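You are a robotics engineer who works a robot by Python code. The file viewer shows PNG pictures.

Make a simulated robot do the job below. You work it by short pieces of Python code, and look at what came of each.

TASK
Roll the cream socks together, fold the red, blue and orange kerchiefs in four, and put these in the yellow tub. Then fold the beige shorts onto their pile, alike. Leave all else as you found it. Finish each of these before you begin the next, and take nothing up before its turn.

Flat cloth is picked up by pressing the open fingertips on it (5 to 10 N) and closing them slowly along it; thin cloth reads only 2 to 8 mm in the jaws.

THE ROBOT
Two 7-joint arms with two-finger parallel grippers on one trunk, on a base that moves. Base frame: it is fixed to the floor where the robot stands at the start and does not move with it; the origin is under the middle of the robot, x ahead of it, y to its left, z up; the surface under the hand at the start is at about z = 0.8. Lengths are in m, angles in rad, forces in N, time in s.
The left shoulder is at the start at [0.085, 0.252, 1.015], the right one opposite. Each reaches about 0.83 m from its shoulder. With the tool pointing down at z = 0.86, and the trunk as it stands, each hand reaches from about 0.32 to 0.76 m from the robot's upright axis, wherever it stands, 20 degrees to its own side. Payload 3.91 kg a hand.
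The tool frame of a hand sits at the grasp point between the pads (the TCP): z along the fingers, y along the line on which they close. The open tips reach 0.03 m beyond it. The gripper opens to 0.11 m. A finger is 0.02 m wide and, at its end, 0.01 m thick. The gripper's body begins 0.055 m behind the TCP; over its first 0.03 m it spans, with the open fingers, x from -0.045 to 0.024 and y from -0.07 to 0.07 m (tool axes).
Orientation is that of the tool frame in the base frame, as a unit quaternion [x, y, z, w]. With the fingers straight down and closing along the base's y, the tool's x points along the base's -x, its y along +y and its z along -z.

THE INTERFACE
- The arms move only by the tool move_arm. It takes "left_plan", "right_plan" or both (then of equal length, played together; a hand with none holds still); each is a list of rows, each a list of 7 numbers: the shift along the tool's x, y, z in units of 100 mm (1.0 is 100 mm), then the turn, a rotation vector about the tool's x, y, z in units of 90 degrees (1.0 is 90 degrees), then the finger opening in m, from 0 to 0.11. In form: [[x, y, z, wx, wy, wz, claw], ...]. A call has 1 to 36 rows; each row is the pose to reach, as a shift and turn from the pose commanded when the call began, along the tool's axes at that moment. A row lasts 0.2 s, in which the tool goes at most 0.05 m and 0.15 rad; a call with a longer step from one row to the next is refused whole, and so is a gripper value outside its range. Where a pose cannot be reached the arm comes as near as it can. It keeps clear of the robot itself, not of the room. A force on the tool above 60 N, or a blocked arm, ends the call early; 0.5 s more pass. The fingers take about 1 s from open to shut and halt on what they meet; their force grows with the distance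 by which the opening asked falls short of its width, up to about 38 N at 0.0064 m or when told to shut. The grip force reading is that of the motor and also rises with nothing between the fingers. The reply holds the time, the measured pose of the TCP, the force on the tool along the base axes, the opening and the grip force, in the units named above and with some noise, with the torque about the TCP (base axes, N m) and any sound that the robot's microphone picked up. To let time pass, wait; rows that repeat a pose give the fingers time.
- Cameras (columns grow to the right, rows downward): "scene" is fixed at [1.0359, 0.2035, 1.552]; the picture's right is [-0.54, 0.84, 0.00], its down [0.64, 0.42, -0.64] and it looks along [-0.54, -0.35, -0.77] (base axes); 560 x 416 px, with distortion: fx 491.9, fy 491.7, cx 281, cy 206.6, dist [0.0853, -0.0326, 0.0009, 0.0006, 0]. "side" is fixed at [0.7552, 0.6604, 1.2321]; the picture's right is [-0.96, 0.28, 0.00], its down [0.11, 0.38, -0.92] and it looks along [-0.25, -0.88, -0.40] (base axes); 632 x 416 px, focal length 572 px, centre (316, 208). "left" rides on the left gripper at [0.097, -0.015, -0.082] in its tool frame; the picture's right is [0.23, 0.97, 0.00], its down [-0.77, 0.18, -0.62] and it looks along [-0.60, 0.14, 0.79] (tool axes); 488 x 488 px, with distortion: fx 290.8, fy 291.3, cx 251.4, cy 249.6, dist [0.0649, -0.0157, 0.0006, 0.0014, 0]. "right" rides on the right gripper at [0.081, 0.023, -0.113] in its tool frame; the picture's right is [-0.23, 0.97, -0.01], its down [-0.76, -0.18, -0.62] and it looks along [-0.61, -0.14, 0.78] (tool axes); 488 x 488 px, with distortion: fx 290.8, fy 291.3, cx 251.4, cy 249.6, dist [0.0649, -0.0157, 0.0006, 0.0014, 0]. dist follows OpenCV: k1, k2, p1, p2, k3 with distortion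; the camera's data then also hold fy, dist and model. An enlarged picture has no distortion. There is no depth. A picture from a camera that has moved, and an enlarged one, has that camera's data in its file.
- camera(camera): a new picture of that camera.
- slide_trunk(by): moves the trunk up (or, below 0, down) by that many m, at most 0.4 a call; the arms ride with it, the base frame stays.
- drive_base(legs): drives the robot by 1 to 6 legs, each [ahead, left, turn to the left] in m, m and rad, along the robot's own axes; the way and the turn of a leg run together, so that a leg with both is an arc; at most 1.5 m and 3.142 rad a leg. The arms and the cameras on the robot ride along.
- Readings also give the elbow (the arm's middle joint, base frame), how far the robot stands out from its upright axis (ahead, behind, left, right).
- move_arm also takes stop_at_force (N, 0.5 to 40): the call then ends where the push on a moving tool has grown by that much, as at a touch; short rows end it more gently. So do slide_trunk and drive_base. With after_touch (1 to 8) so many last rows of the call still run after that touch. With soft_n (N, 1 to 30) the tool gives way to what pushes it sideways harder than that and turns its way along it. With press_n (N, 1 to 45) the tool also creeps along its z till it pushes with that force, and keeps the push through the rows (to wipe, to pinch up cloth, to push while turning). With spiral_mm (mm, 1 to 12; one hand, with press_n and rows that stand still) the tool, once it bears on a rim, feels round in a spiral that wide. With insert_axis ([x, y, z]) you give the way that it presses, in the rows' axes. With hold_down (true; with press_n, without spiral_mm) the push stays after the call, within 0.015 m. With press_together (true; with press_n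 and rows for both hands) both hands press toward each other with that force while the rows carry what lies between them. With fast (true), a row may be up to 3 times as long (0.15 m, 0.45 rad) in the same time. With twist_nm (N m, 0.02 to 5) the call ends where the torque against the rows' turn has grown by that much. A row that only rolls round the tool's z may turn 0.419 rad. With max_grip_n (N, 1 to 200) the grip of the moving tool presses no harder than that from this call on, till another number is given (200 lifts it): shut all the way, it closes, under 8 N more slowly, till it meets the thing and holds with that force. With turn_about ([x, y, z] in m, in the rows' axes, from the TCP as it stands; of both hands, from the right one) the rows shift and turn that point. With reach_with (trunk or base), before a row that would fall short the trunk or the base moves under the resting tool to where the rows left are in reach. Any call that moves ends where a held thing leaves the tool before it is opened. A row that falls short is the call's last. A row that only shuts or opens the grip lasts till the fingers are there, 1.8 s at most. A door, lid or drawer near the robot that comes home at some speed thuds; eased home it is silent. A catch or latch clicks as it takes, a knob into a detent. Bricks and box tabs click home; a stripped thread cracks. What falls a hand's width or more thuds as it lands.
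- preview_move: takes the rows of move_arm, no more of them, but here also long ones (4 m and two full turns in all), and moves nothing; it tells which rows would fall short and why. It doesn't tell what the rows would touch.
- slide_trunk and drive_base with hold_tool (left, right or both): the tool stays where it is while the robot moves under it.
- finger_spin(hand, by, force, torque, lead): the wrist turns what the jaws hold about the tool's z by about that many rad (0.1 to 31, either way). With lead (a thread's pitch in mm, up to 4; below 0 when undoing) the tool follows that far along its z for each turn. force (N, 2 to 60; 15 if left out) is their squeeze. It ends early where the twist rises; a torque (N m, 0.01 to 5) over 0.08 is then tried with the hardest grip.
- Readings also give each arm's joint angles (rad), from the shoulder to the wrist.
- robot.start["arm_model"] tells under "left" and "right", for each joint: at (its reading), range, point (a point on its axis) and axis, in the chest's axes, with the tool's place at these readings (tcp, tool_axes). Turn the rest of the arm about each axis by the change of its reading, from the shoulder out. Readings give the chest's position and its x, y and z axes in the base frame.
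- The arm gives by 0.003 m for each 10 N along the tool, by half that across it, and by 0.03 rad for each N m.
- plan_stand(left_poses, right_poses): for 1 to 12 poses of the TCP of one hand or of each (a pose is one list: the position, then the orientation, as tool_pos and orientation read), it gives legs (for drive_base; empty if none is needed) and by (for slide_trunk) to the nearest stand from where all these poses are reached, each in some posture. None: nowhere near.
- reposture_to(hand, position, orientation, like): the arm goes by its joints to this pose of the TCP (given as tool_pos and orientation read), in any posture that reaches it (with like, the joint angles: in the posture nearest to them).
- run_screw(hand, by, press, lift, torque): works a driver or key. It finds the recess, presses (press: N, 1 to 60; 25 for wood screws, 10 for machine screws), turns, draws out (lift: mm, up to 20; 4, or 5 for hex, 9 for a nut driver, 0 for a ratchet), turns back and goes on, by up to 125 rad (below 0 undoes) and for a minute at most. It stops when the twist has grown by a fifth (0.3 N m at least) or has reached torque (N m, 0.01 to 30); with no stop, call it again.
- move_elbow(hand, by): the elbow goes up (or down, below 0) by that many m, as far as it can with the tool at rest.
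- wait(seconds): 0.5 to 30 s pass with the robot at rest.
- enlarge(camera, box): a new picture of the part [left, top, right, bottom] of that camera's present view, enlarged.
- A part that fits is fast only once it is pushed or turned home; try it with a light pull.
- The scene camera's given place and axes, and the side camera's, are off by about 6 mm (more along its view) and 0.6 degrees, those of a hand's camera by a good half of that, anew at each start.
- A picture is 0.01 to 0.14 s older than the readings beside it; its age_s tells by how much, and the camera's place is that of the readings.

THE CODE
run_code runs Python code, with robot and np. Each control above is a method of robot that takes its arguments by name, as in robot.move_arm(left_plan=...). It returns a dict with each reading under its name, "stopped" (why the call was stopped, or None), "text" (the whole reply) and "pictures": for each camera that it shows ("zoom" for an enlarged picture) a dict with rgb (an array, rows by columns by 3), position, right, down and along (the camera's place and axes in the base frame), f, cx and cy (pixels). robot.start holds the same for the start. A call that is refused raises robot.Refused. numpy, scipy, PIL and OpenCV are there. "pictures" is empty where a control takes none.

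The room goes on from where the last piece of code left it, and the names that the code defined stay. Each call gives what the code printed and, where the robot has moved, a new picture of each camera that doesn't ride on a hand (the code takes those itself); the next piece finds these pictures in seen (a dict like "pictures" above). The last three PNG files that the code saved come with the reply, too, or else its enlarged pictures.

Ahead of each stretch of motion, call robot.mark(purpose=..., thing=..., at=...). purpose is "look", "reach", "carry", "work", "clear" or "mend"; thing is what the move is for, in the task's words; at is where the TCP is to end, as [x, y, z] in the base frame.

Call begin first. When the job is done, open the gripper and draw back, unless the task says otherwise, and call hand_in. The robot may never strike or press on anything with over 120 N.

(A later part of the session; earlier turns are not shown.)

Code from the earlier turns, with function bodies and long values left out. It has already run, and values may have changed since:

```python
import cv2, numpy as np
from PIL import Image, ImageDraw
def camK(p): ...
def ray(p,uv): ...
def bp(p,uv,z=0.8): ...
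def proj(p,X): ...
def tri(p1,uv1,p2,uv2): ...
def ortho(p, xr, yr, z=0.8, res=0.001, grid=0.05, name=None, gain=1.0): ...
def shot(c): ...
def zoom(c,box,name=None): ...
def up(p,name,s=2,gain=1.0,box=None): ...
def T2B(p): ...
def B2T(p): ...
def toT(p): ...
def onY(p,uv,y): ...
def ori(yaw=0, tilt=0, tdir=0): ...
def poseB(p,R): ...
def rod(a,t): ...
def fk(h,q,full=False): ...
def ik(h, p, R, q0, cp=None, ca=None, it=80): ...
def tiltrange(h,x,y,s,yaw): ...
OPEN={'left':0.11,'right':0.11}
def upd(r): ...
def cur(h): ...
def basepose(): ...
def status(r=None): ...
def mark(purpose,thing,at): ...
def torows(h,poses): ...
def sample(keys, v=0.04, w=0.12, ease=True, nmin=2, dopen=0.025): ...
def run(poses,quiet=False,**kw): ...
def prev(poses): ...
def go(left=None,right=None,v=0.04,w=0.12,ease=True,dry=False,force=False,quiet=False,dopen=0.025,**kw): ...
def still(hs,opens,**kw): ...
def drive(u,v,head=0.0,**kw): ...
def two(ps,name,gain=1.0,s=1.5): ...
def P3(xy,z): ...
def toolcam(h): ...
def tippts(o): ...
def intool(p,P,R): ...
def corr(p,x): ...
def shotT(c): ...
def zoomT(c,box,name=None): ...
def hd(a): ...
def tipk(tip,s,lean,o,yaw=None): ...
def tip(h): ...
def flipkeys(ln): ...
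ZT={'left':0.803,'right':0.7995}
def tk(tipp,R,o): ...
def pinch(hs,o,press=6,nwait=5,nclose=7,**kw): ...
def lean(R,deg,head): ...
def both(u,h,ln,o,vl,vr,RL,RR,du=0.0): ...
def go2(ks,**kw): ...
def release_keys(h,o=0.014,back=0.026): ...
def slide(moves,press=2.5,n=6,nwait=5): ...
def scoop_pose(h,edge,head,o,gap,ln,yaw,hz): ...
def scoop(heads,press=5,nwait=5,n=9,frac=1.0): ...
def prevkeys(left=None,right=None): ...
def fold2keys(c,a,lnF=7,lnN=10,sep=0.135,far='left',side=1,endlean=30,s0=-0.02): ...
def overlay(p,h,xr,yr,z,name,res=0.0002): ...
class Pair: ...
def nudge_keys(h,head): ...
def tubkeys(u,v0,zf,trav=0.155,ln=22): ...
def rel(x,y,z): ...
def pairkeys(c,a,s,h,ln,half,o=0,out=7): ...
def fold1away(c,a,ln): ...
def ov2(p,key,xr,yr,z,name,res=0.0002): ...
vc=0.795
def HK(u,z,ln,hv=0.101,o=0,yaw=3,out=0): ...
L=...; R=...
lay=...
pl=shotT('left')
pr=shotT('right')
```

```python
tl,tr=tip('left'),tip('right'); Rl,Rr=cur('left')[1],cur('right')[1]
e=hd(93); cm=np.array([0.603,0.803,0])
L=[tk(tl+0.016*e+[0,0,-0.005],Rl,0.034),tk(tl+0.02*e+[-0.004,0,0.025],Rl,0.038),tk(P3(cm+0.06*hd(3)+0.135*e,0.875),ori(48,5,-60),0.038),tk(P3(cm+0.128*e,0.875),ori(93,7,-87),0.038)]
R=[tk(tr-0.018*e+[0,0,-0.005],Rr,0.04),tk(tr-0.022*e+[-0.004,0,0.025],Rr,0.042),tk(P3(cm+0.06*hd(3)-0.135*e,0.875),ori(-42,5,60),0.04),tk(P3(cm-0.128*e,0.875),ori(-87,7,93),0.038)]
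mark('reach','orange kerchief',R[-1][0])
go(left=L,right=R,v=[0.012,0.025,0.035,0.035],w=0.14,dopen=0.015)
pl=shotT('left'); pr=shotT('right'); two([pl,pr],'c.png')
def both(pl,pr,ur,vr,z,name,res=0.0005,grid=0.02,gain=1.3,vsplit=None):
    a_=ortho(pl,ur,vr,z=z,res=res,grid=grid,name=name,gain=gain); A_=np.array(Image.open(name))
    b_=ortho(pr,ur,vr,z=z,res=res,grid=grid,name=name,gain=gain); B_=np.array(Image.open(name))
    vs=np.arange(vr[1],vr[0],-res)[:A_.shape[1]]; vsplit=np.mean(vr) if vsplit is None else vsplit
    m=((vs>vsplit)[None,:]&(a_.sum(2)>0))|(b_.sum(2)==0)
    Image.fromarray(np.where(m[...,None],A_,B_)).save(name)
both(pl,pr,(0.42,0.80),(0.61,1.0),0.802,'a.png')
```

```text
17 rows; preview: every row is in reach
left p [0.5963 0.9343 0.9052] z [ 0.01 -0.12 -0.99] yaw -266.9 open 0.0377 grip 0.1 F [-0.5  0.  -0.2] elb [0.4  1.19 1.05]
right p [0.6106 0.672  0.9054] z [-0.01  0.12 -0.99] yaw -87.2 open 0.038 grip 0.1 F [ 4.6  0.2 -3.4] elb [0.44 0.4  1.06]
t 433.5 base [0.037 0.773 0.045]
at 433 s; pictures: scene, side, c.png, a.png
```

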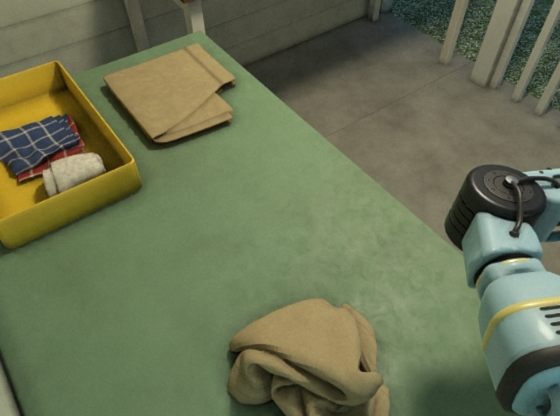

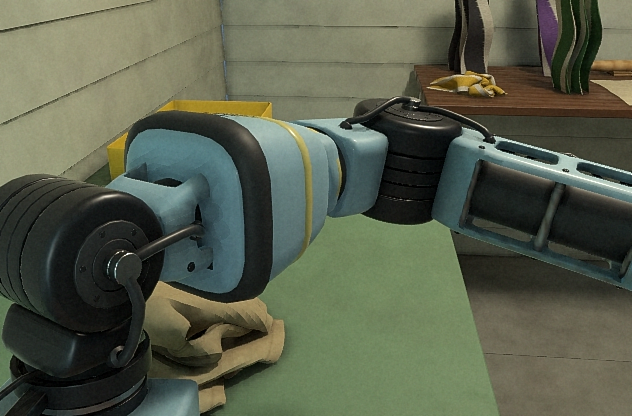

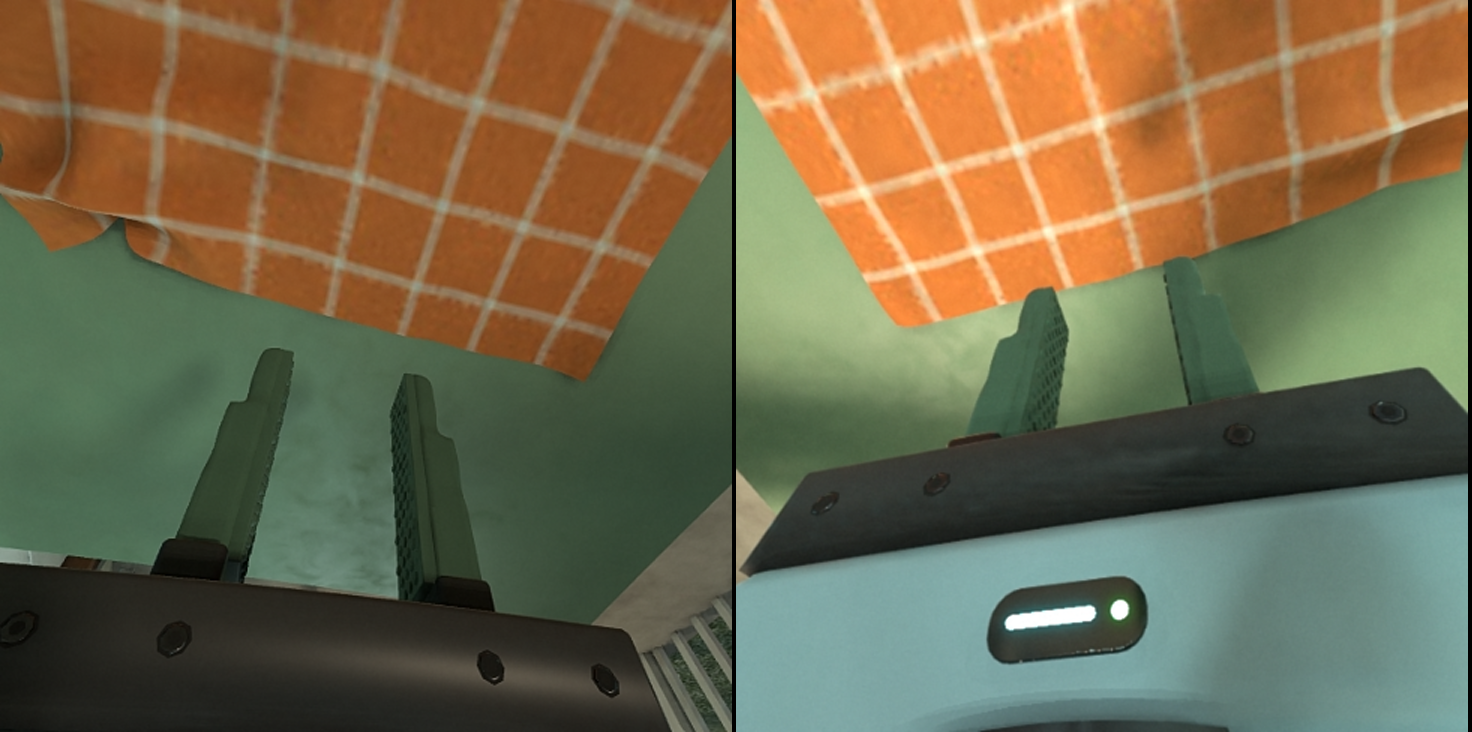

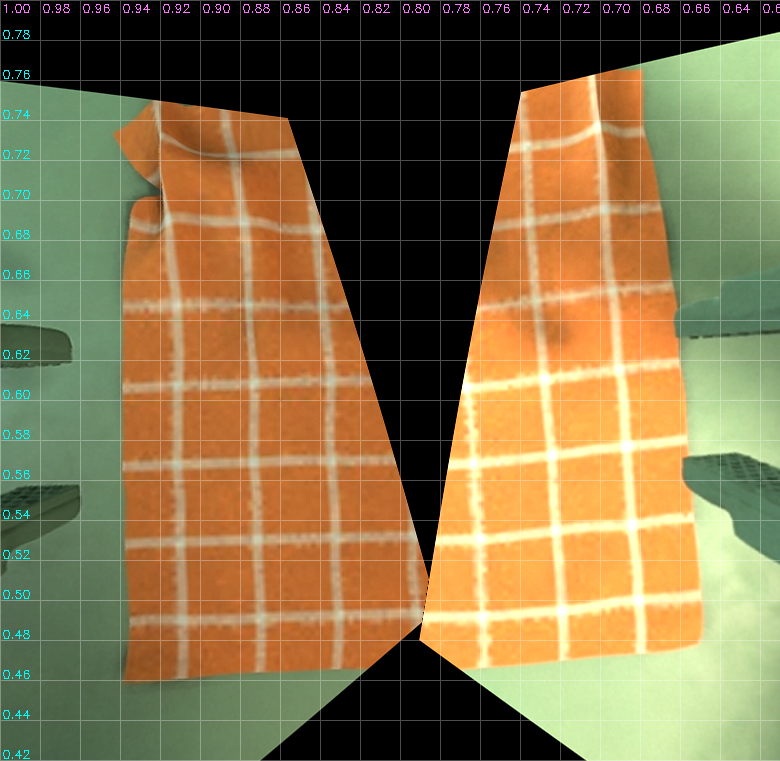

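```python
tL=np.array([0.6095,0.9145,0]); tR=np.array([0.6185,0.6855,0]); half=np.linalg.norm(tL-tR)/2; print(half)
kL=tk(P3(tL,ZT['left']+0.009),ori(92,7,-88),0.04); kR=tk(P3(tR,ZT['right']+0.009),ori(-85,7,95),0.04)
c1=np.array([0.585,0.805,0]); a1=20
def PK(s,h,ln,o=0,aa=None): return pairkeys(c1,a1 if aa is None else aa,-s,h,ln,half,o)
# laid towards the robot: s grows towards me, fingers lean away from me
fold1=[pairkeys((0.62,0.80),6,0,0.06,0,half),PK(-0.07,0.15,0),PK(-0.056,0.133,17),PK(-0.02,0.108,26),PK(0.028,0.06,29),PK(0.076,0.011,25)]
print(go(left=[kL]+[k[0] for k in fold1],right=[kR]+[k[1] for k in fold1],dry=True,v=0.03))
print([np.round(k[0],3) for k in fold1[-1]])
```

```text
0.1145883938276473
18 rows; preview: every row is in reach
True
[array([0.461, 0.886, 0.843]), array([0.542, 0.664, 0.837])]
at 433 s; pictures: scene, side
```

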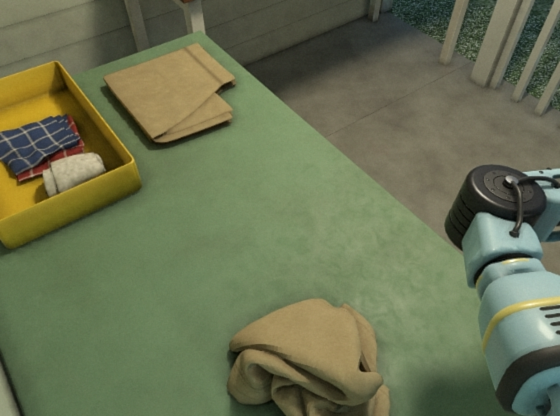

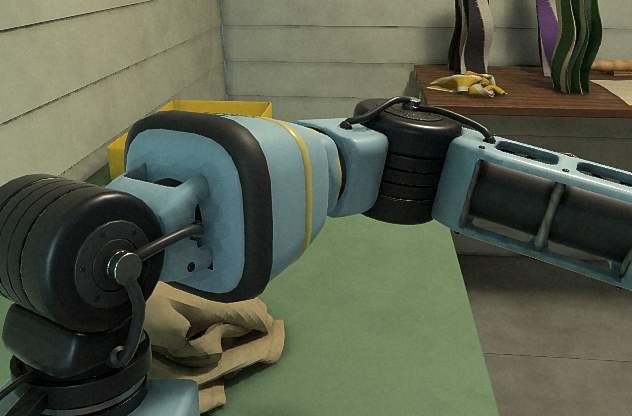

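```python
mark('reach','orange kerchief',kR[0]-[0,0,0.009])
go(left=[kL],right=[kR],v=0.025)
r=pinch(['left','right'],0.04,press=6,nwait=4,nclose=8)
pl=shotT('left'); pr=shotT('right'); two([pl,pr],'c.png')
```

```text
5 rows; preview: every row is in reach
left p [0.6086 0.9177 0.841 ] z [ 0.01 -0.12 -0.99] yaw -267.8 open 0.0405 grip 0.2 F [-0.6 -0.2  0. ] elb [0.41 1.18 1.02]
right p [0.619  0.682  0.8374] z [-0.01  0.12 -0.99] yaw -85.1 open 0.04 grip 0.0 F [ 4.7  0.2 -2.9] elb [0.45 0.41 1.03]
t 435.4 base [0.037 0.773 0.045]
left p [0.6085 0.918  0.8355] z [ 0.01 -0.13 -0.99] yaw -268.1 open 0.002 grip 37.7 F [-2.1 -0.7  7.2] elb [0.41 1.18 1.01]
right p [0.618  0.6828 0.8299] z [-0.01  0.12 -0.99] yaw -85.0 open 0.0018 grip 37.9 F [5.4 1.7 4.7] elb [0.45 0.41 1.03]
t 439.8 base [0.037 0.773 0.045]
at 440 s; pictures: scene, side, c.png
```

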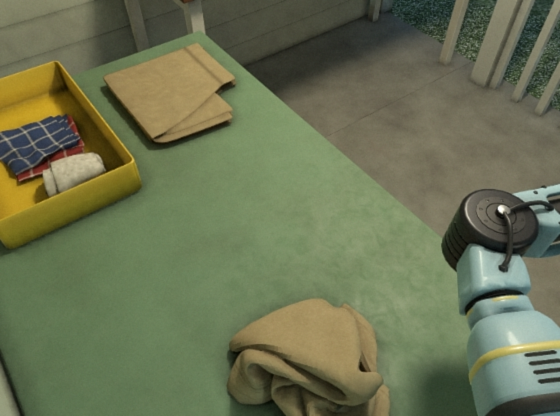

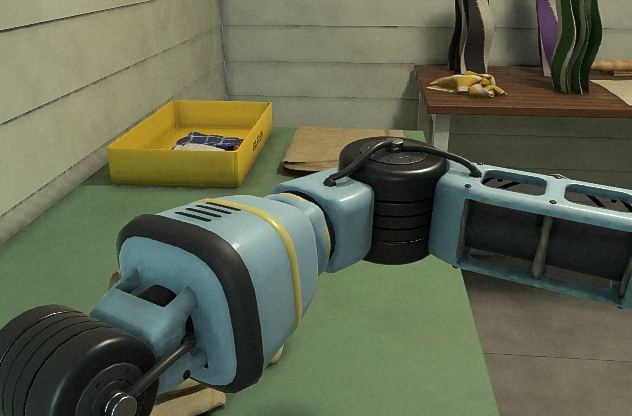

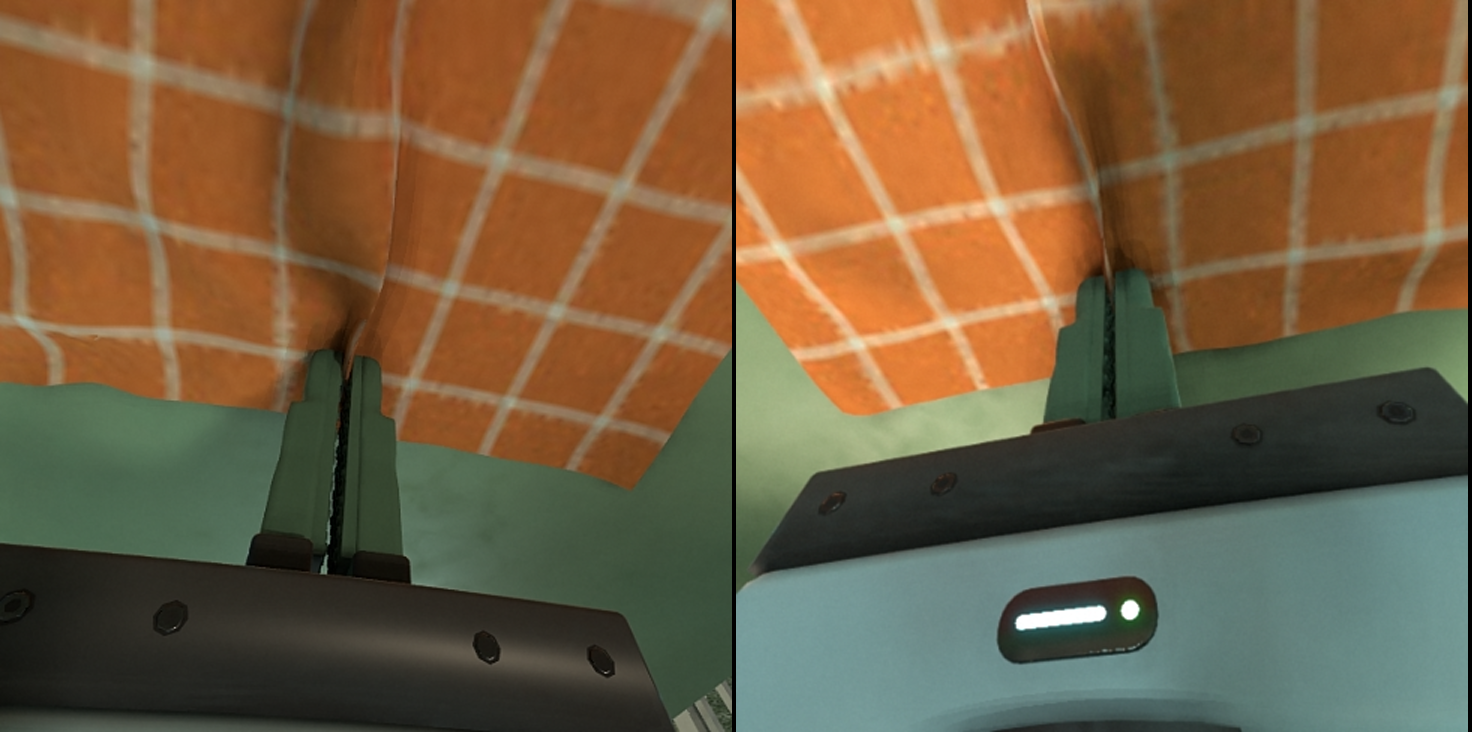

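```python
mark('work','orange kerchief',fold1[-1][1][0])
go2(fold1,v=[0.025,0.028,0.018,0.018,0.018,0.018],w=0.12)
pl=shotT('left'); pr=shotT('right'); two([pl,pr],'c.png')
both(pl,pr,(0.42,0.74),(0.61,1.0),0.802,'a.png')
```

```text
21 rows; preview: every row is in reach
left p [0.462  0.8862 0.8398] z [ 0.43  0.03 -0.9 ] yaw -250.0 open 0.002 grip 37.8 F [-0.6 -0.1  0.2] elb [0.4  1.19 1.04]
right p [0.543  0.6629 0.8331] z [ 0.34  0.25 -0.9 ] yaw -70.1 open 0.0018 grip 38.0 F [ 3.9  0.9 -3.5] elb [0.39 0.32 1.02]
t 444.6 base [0.037 0.773 0.045]
at 445 s; pictures: scene, side, c.png, a.png
```

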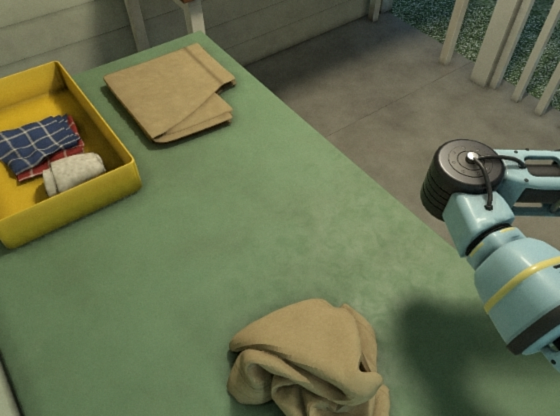

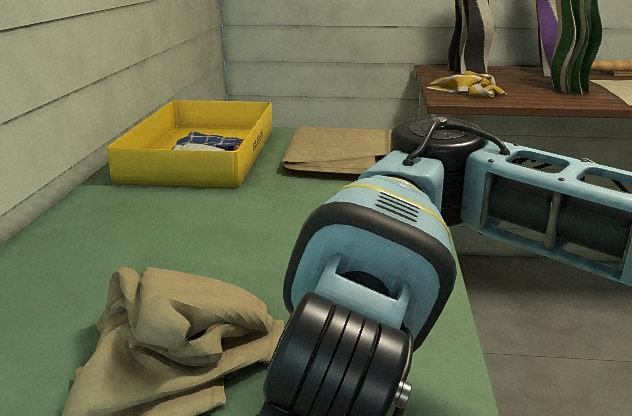

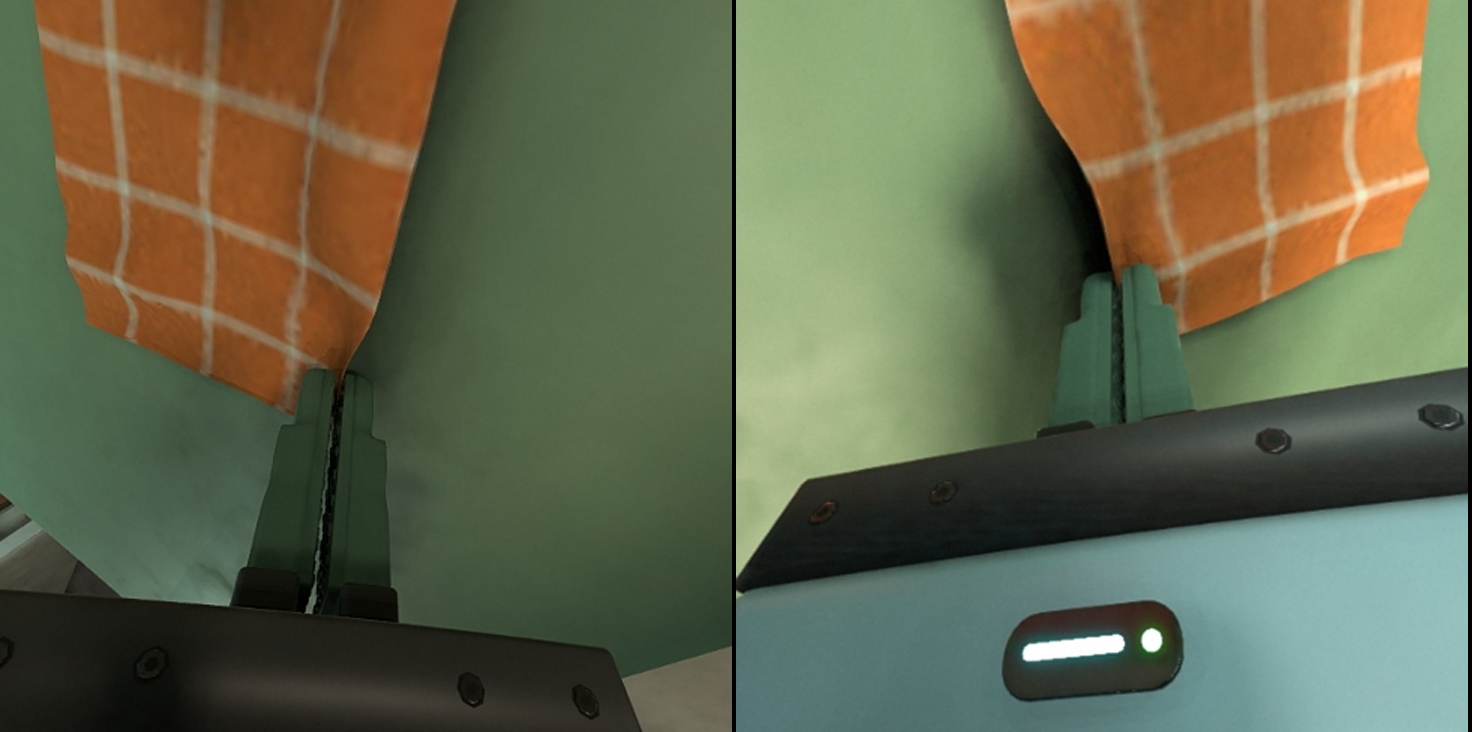

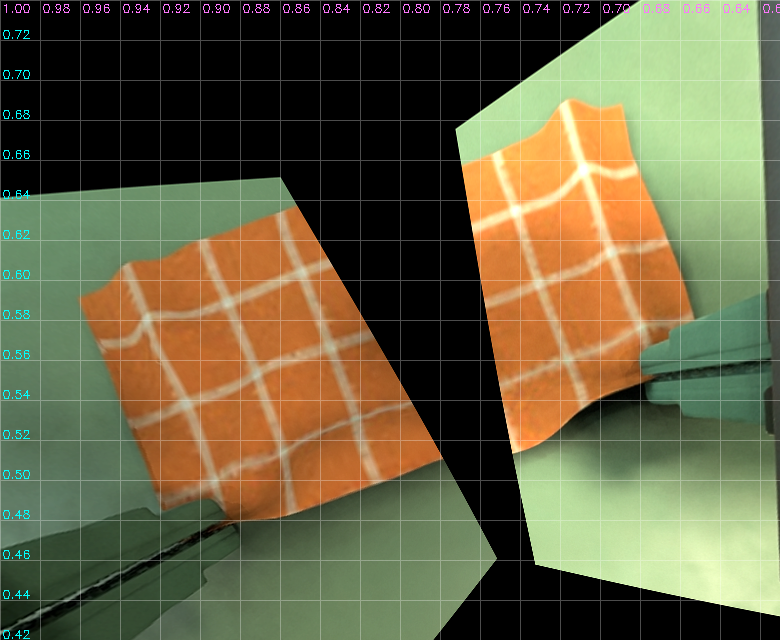

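```python
a=20; c=np.array([0.575,0.802,0])
tl,tr=tip('left'),tip('right'); Rl,Rr=cur('left')[1],cur('right')[1]
d=hd(200)
RF=ori(a+180,14,a+180); RN=ori(a,8,a)
L=[tk(tl+0.013*d+[0,0,0.002],lean(Rl,6,200),0.03), tk(tl+0.026*d+[0,0,0.028],lean(Rl,14,200),0.04),
   tk((0.56,0.915,0.875),ori(150,8,260),0.048), tk(P3(c+0.078*hd(a),0.858),RF,0.055)]
R=[tk(tr+0.013*d+[0,0,0.004],lean(Rr,6,200),0.03), tk(tr+0.026*d+[0,0,0.03],lean(Rr,14,200),0.04),
   tk((0.505,0.695,0.875),ori(-30,7,70),0.048), tk(P3(c-0.082*hd(a),0.858),RN,0.055)]
mark('reach','orange kerchief',R[-1][0])
go(left=L,right=R,v=[0.015,0.025,0.035,0.035],w=0.13)
pl=shotT('left'); pr=shotT('right')
two([pl,pr],'a.png')
ortho(pl,(0.44,0.74),(0.62,1.0),z=0.803,res=0.0005,name='b.png',gain=1.3,grid=0.02)
ortho(pr,(0.44,0.74),(0.62,1.0),z=0.803,res=0.0005,name='c.png',gain=1.1,grid=0.02)
```

```text
17 rows; preview: every row is in reach
left p [0.6546 0.8311 0.8872] z [-0.23 -0.08 -0.97] yaw -159.8 open 0.0545 grip 0.0 F [-0.4  0.   0.3] elb [0.44 1.02 1.05]
right p [0.4933 0.7724 0.8872] z [ 0.13  0.05 -0.99] yaw 20.1 open 0.054 grip 0.1 F [-1.1  0.9  0.3] elb [0.46 0.45 1.07]
t 448.8 base [0.037 0.773 0.045]
at 449 s; pictures: scene, side, a.png, b.png, c.png
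```

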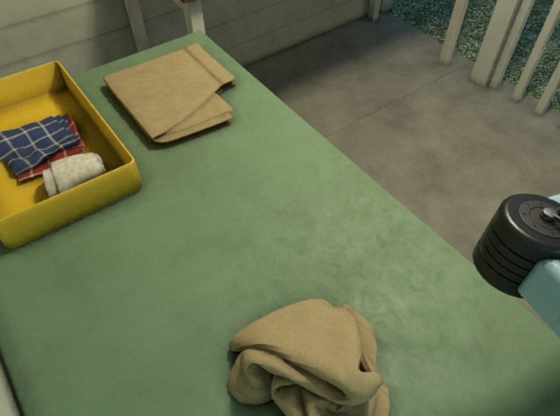

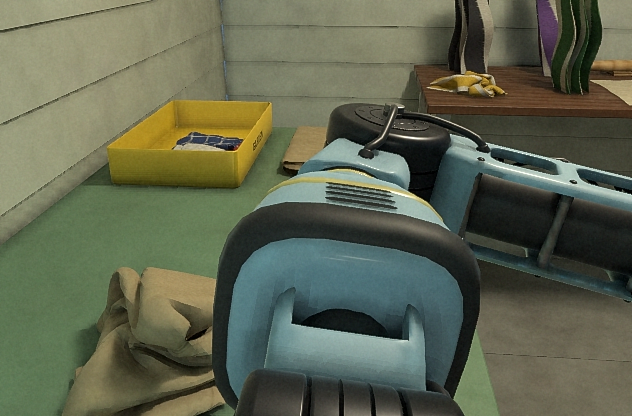

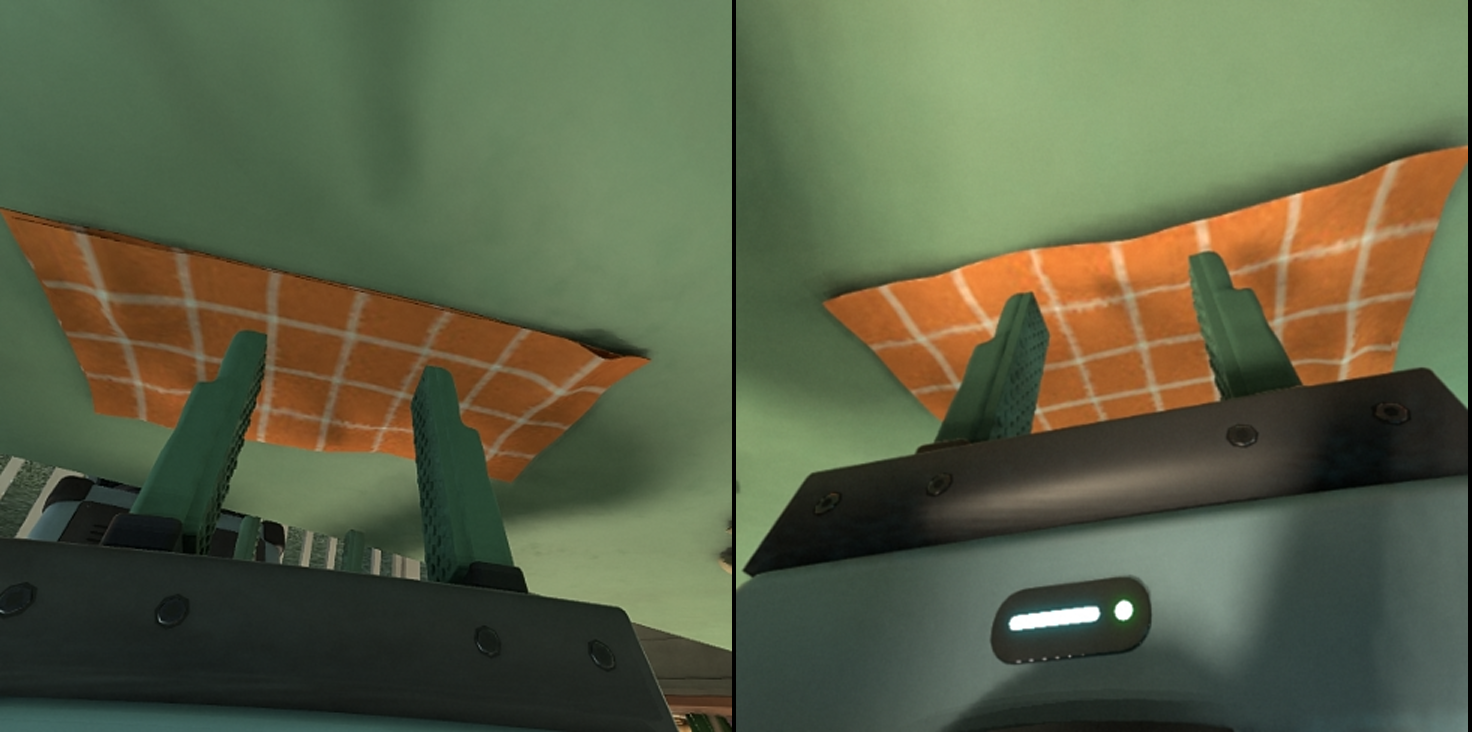

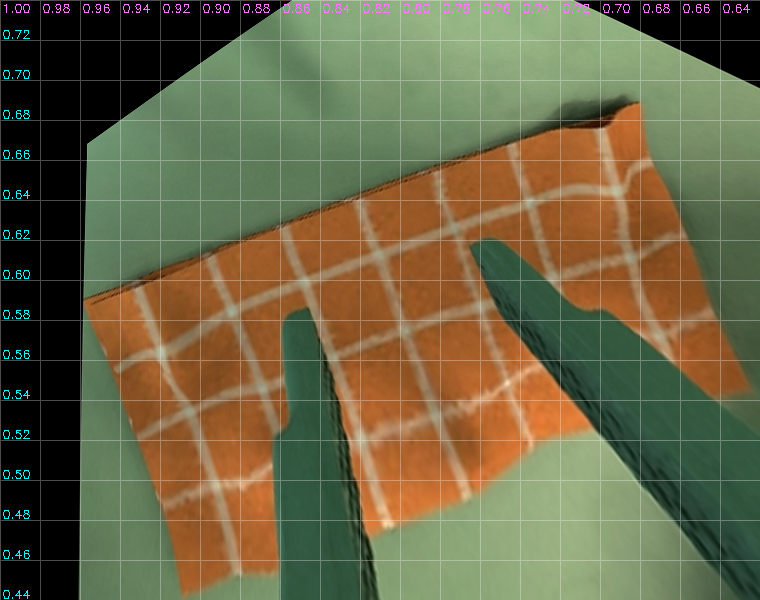

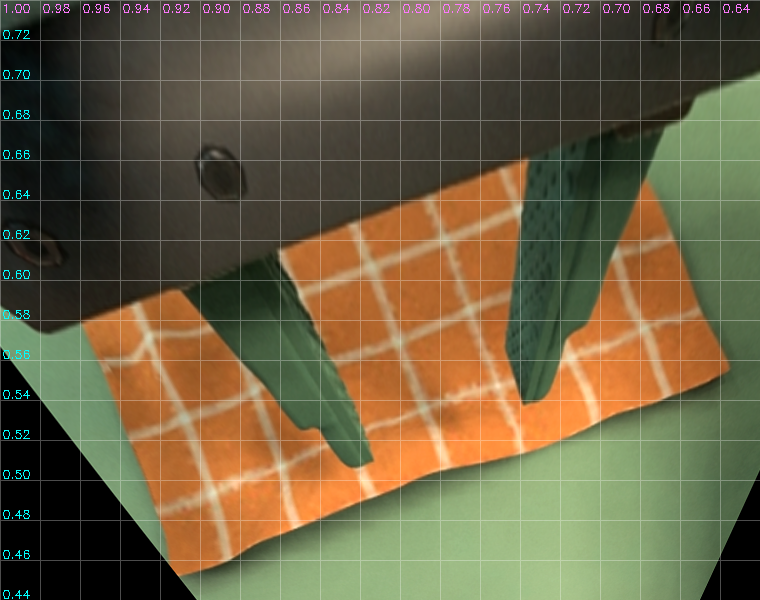

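```python
z1=zoomT('left',(160,150,320,250),'a.png')
ortho(z1,(0.605,0.675),(0.76,0.89),z=0.803,res=0.00012,name='b.png',gain=1.4,grid=0.01)
```

```text
at 449 s; pictures: a.png, b.png
```

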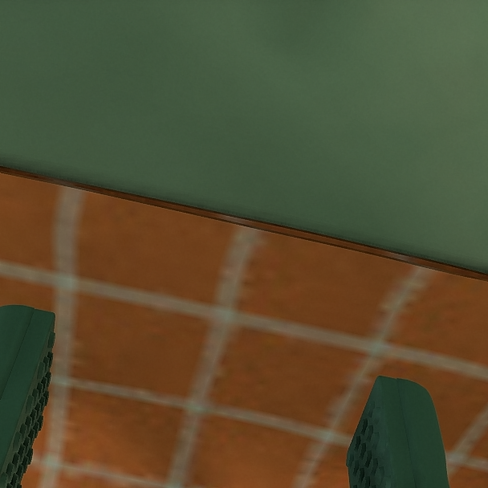

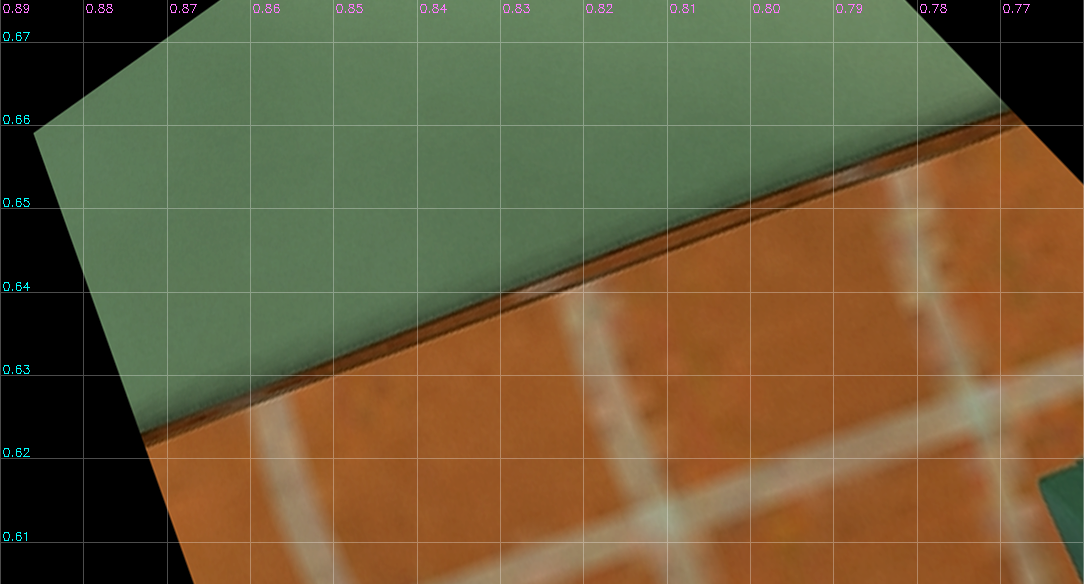

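```python
a=20.5
edge=np.array([0.641,0.8225,0]); far=edge-0.005*hd(a); near=np.array([0.5035,0.7765,0])+0.012*hd(a)
kL=tk(P3(far,ZT['left']+0.006),ori(a+180,3,a+180),0.055); kR=tk(P3(near,ZT['right']+0.009),ori(a,12,a),0.055)
mark('reach','orange kerchief',kR[0])
go(left=[kL],right=[kR],v=0.02)
pl=shotT('left'); pr=shotT('right')
overlay(pl,'left',(0.59,0.69),(0.75,0.90),0.804,'a.png')
overlay(pr,'right',(0.47,0.56),(0.70,0.85),0.805,'b.png')
```

```text
5 rows; preview: every row is in reach
left p [0.6383 0.8213 0.839 ] z [-0.05 -0.02 -1.  ] yaw -159.6 open 0.0545 grip 0.0 F [-1.  -0.4  0.3] elb [0.44 1.06 1.04]
right p [0.5088 0.7784 0.8385] z [ 0.2   0.07 -0.98] yaw 20.6 open 0.054 grip 0.0 F [-1.1  0.8  0.2] elb [0.46 0.46 1.05]
t 450.1 base [0.037 0.773 0.045]
at 450 s; pictures: scene, side, a.png, b.png
```

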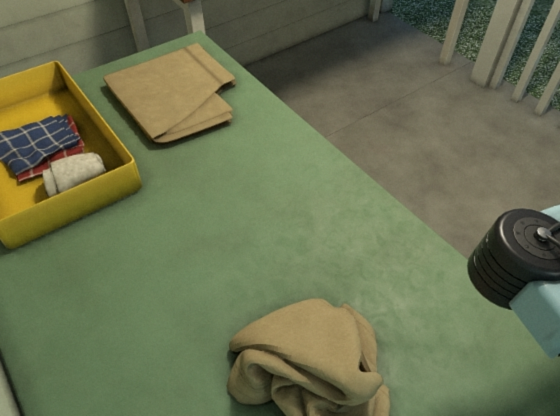

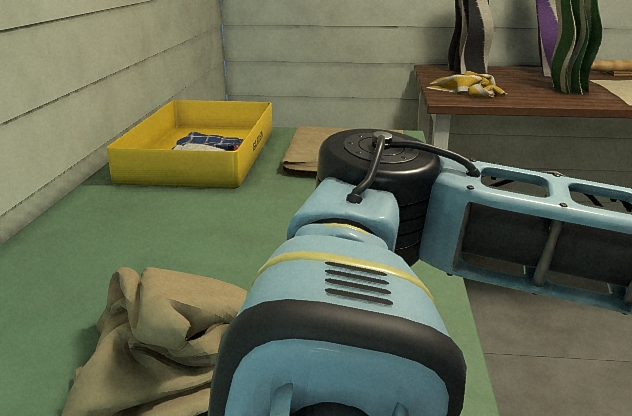

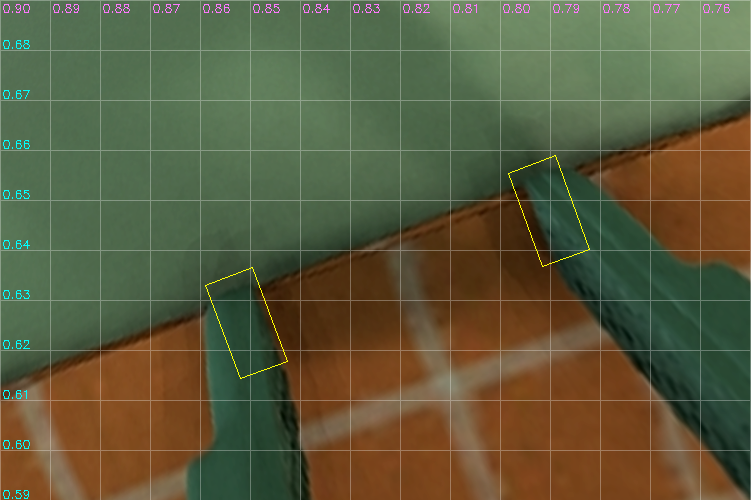

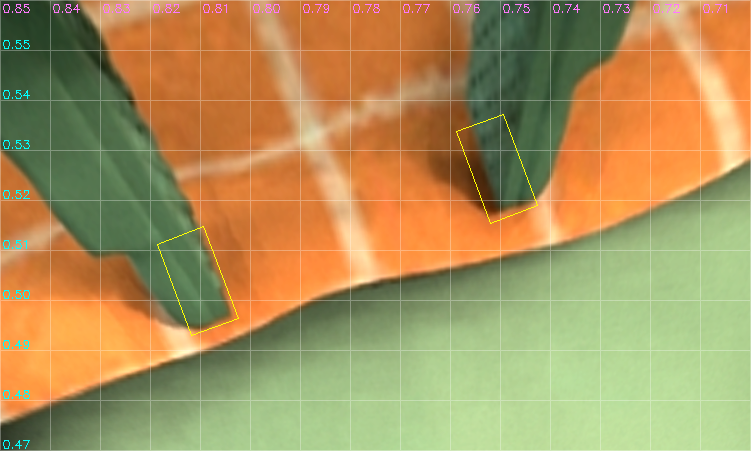

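```python
dv=0.010*hd(200.5)
mark('work','orange kerchief',cur('left')[0]+dv-[0,0,0.004])
r=slide({'left':(dv[0],dv[1]),'right':(0,0)},press=2.0,n=4,nwait=4)
pl=shotT('left'); z1=zoomT('left',(140,170,320,290),'a.png')
overlay(pl,'left',(0.59,0.69),(0.75,0.90),0.804,'b.png'); up(pl,'c.png')
```

```text
left p [0.6286 0.8172 0.8348] z [-0.05 -0.02 -1.  ] yaw -159.7 open 0.0545 grip 0.1 F [-0.  -0.2  2.4] elb [0.44 1.06 1.03]
right p [0.5097 0.7782 0.8326] z [ 0.2   0.07 -0.98] yaw 20.6 open 0.054 grip 0.0 F [-1.4  0.8 -0.1] elb [0.46 0.46 1.05]
t 452.1 base [0.037 0.773 0.045]
at 452 s; pictures: scene, side, a.png, b.png, c.png
```

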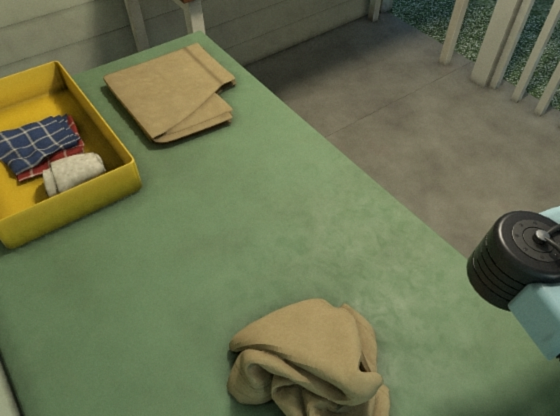

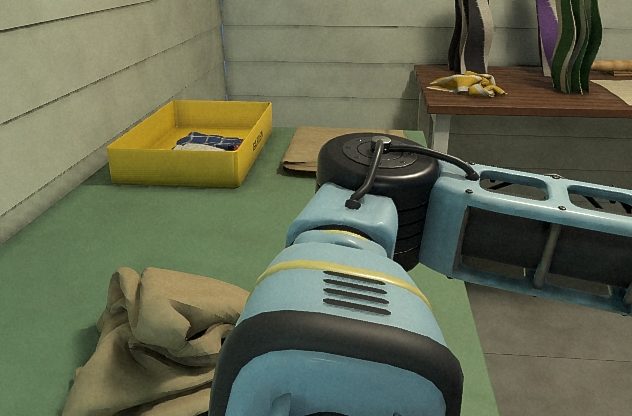

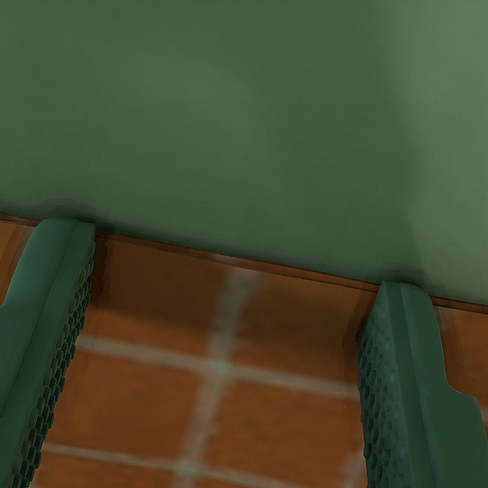

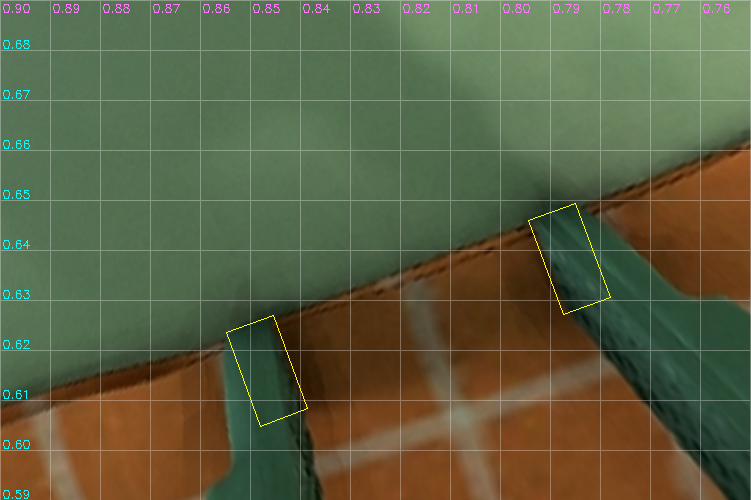

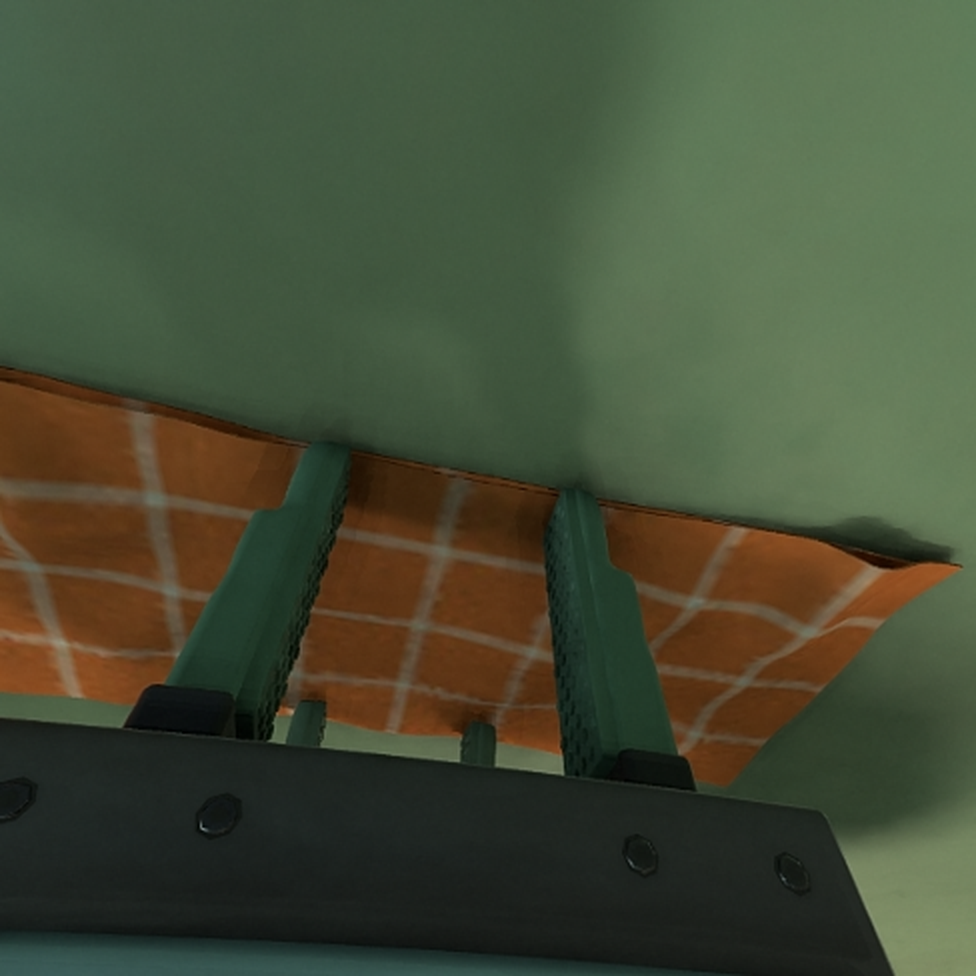

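```python
mark('mend','orange kerchief',cur('left')[0]+dv)
r=upd(robot.move_arm(right_plan=[[0,0,0,0,0,0,0.055]]*3,press_n=5,hold_down=True)); status(r)
r=slide({'left':(dv[0],dv[1])},press=2.0,n=4,nwait=0)
pl=shotT('left'); z1=zoomT('left',(140,170,320,290),'a.png')
overlay(pl,'left',(0.59,0.69),(0.75,0.90),0.804,'b.png'); up(pl,'c.png')
```

```text
left p [0.6282 0.8172 0.8348] z [-0.05 -0.02 -1.  ] yaw -159.7 open 0.0545 grip 0.0 F [ 0.3 -0.2  2.9] elb [0.44 1.06 1.03]
right p [0.5105 0.7786 0.8307] z [ 0.2   0.07 -0.98] yaw 20.6 open 0.054 grip 0.0 F [-0.9 -0.4  5.7] elb [0.46 0.46 1.04]
t 453.1 base [0.037 0.773 0.045]
left p [0.6183 0.8141 0.835 ] z [-0.05 -0.02 -1.  ] yaw -159.6 open 0.0545 grip 0.1 F [-0.6 -0.1  0.7] elb [0.44 1.06 1.03]
right p [0.5106 0.7786 0.8308] z [ 0.2   0.07 -0.98] yaw 20.6 open 0.054 grip 0.0 F [-1.1 -0.2  4.5] elb [0.46 0.46 1.04]
t 454.3 base [0.037 0.773 0.045]
at 455 s; pictures: scene, side, a.png, b.png, c.png
```

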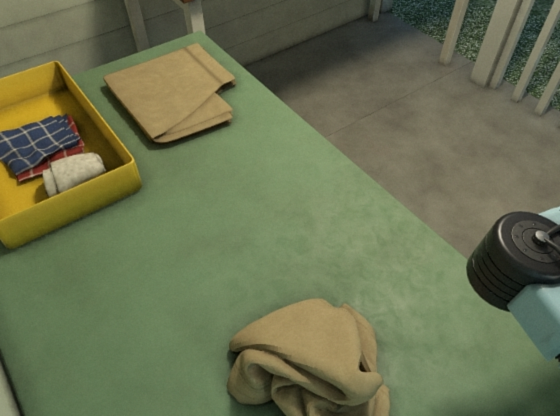

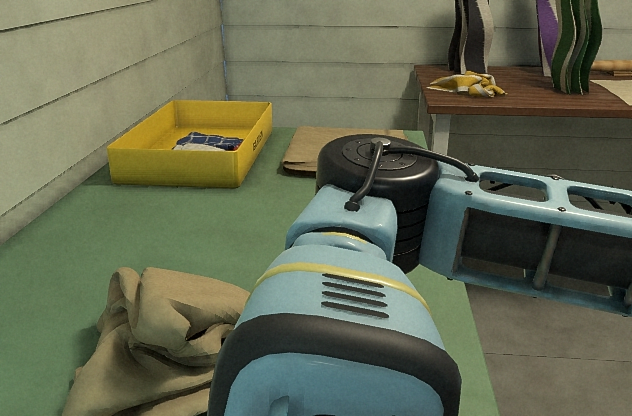

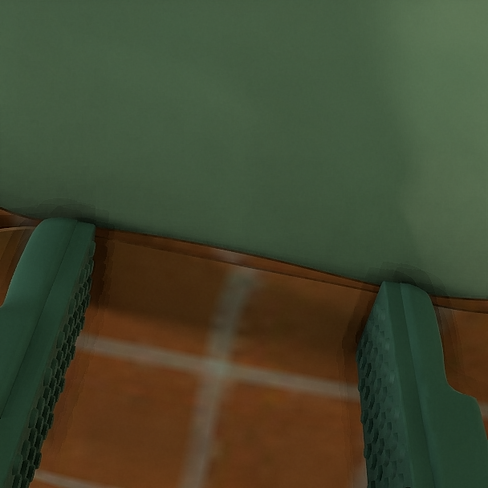

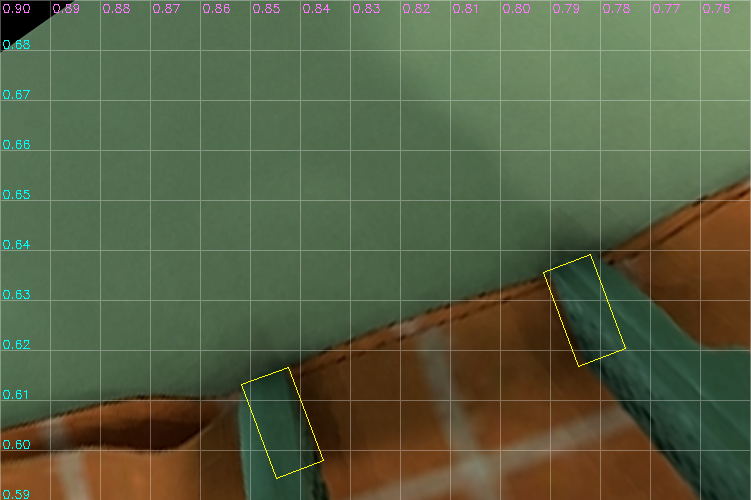

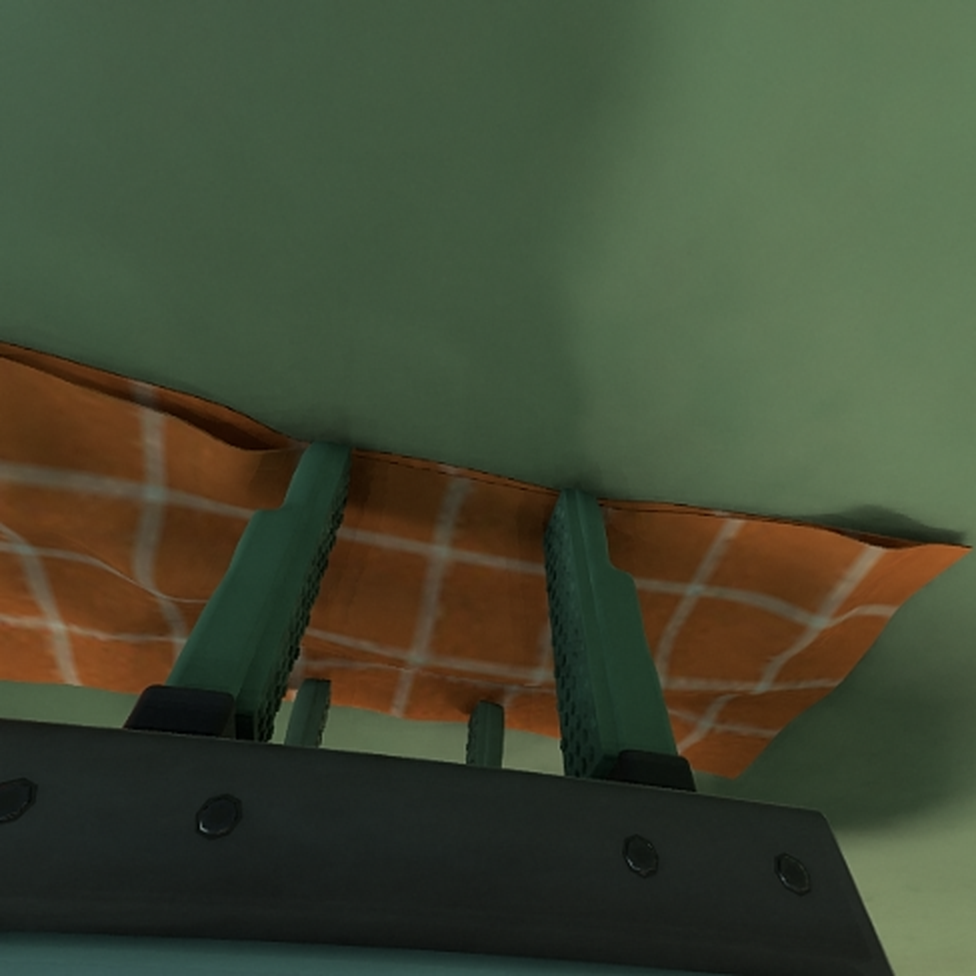

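```python
def rowof(P0,R0,P,R,o): return [float(x) for x in list(R0.inv().apply(P-P0)*10)+list((R0.inv()*R).as_rotvec()/(np.pi/2))+[o]]
def rock_scoop(head,rock,press,n=11,nrock=3,o=0.055):
    plans={}
    for h in ('left','right'):
        P0,R0=cur(h); rows=[]; P,R=P0,R0
        for i in range(nrock):
            if h in rock:
                deg,hin=rock[h]; E=tip(h)-0.009*hd(hin); R=lean(R0,deg*(i+1)/nrock,hin); P=E-R.apply(R0.inv().apply(E-P0))
            rows.append(rowof(P0,R0,P,R,o))
        rows.append(rows[-1])
        for i in range(n): rows.append(rowof(P0,R0,P+hd(head)*o/2*(i+1)/n,R,o*(1-(i+1)/n)))
        rows.append(rows[-1]); plans[h+'_plan']=rows; OPEN[h]=0.0
    r=upd(robot.move_arm(**plans,press_n=press)); status(r); return r
mark('work','orange kerchief',cur('left')[0]+0.0275*hd(-69.5))
r=rock_scoop(-69.5,{'left':(19,200.5)},9)
pl=shotT('left'); pr=shotT('right'); two([pl,pr],'c.png'); z1=zoomT('left',(160,170,300,290),'a.png')
```

```text
left p [0.6365 0.7922 0.8335] z [-0.36 -0.13 -0.93] yaw -159.5 open 0.008 grip 37.1 F [-1.8  2.   9.9] elb [0.44 0.97 1.01]
right p [0.5197 0.7553 0.8307] z [ 0.2   0.08 -0.98] yaw 20.7 open 0.0035 grip 9.5 F [-1.8  2.7  9.3] elb [0.45 0.43 1.04]
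t 458.2 base [0.037 0.773 0.045]
at 458 s; pictures: scene, side, c.png, a.png
```

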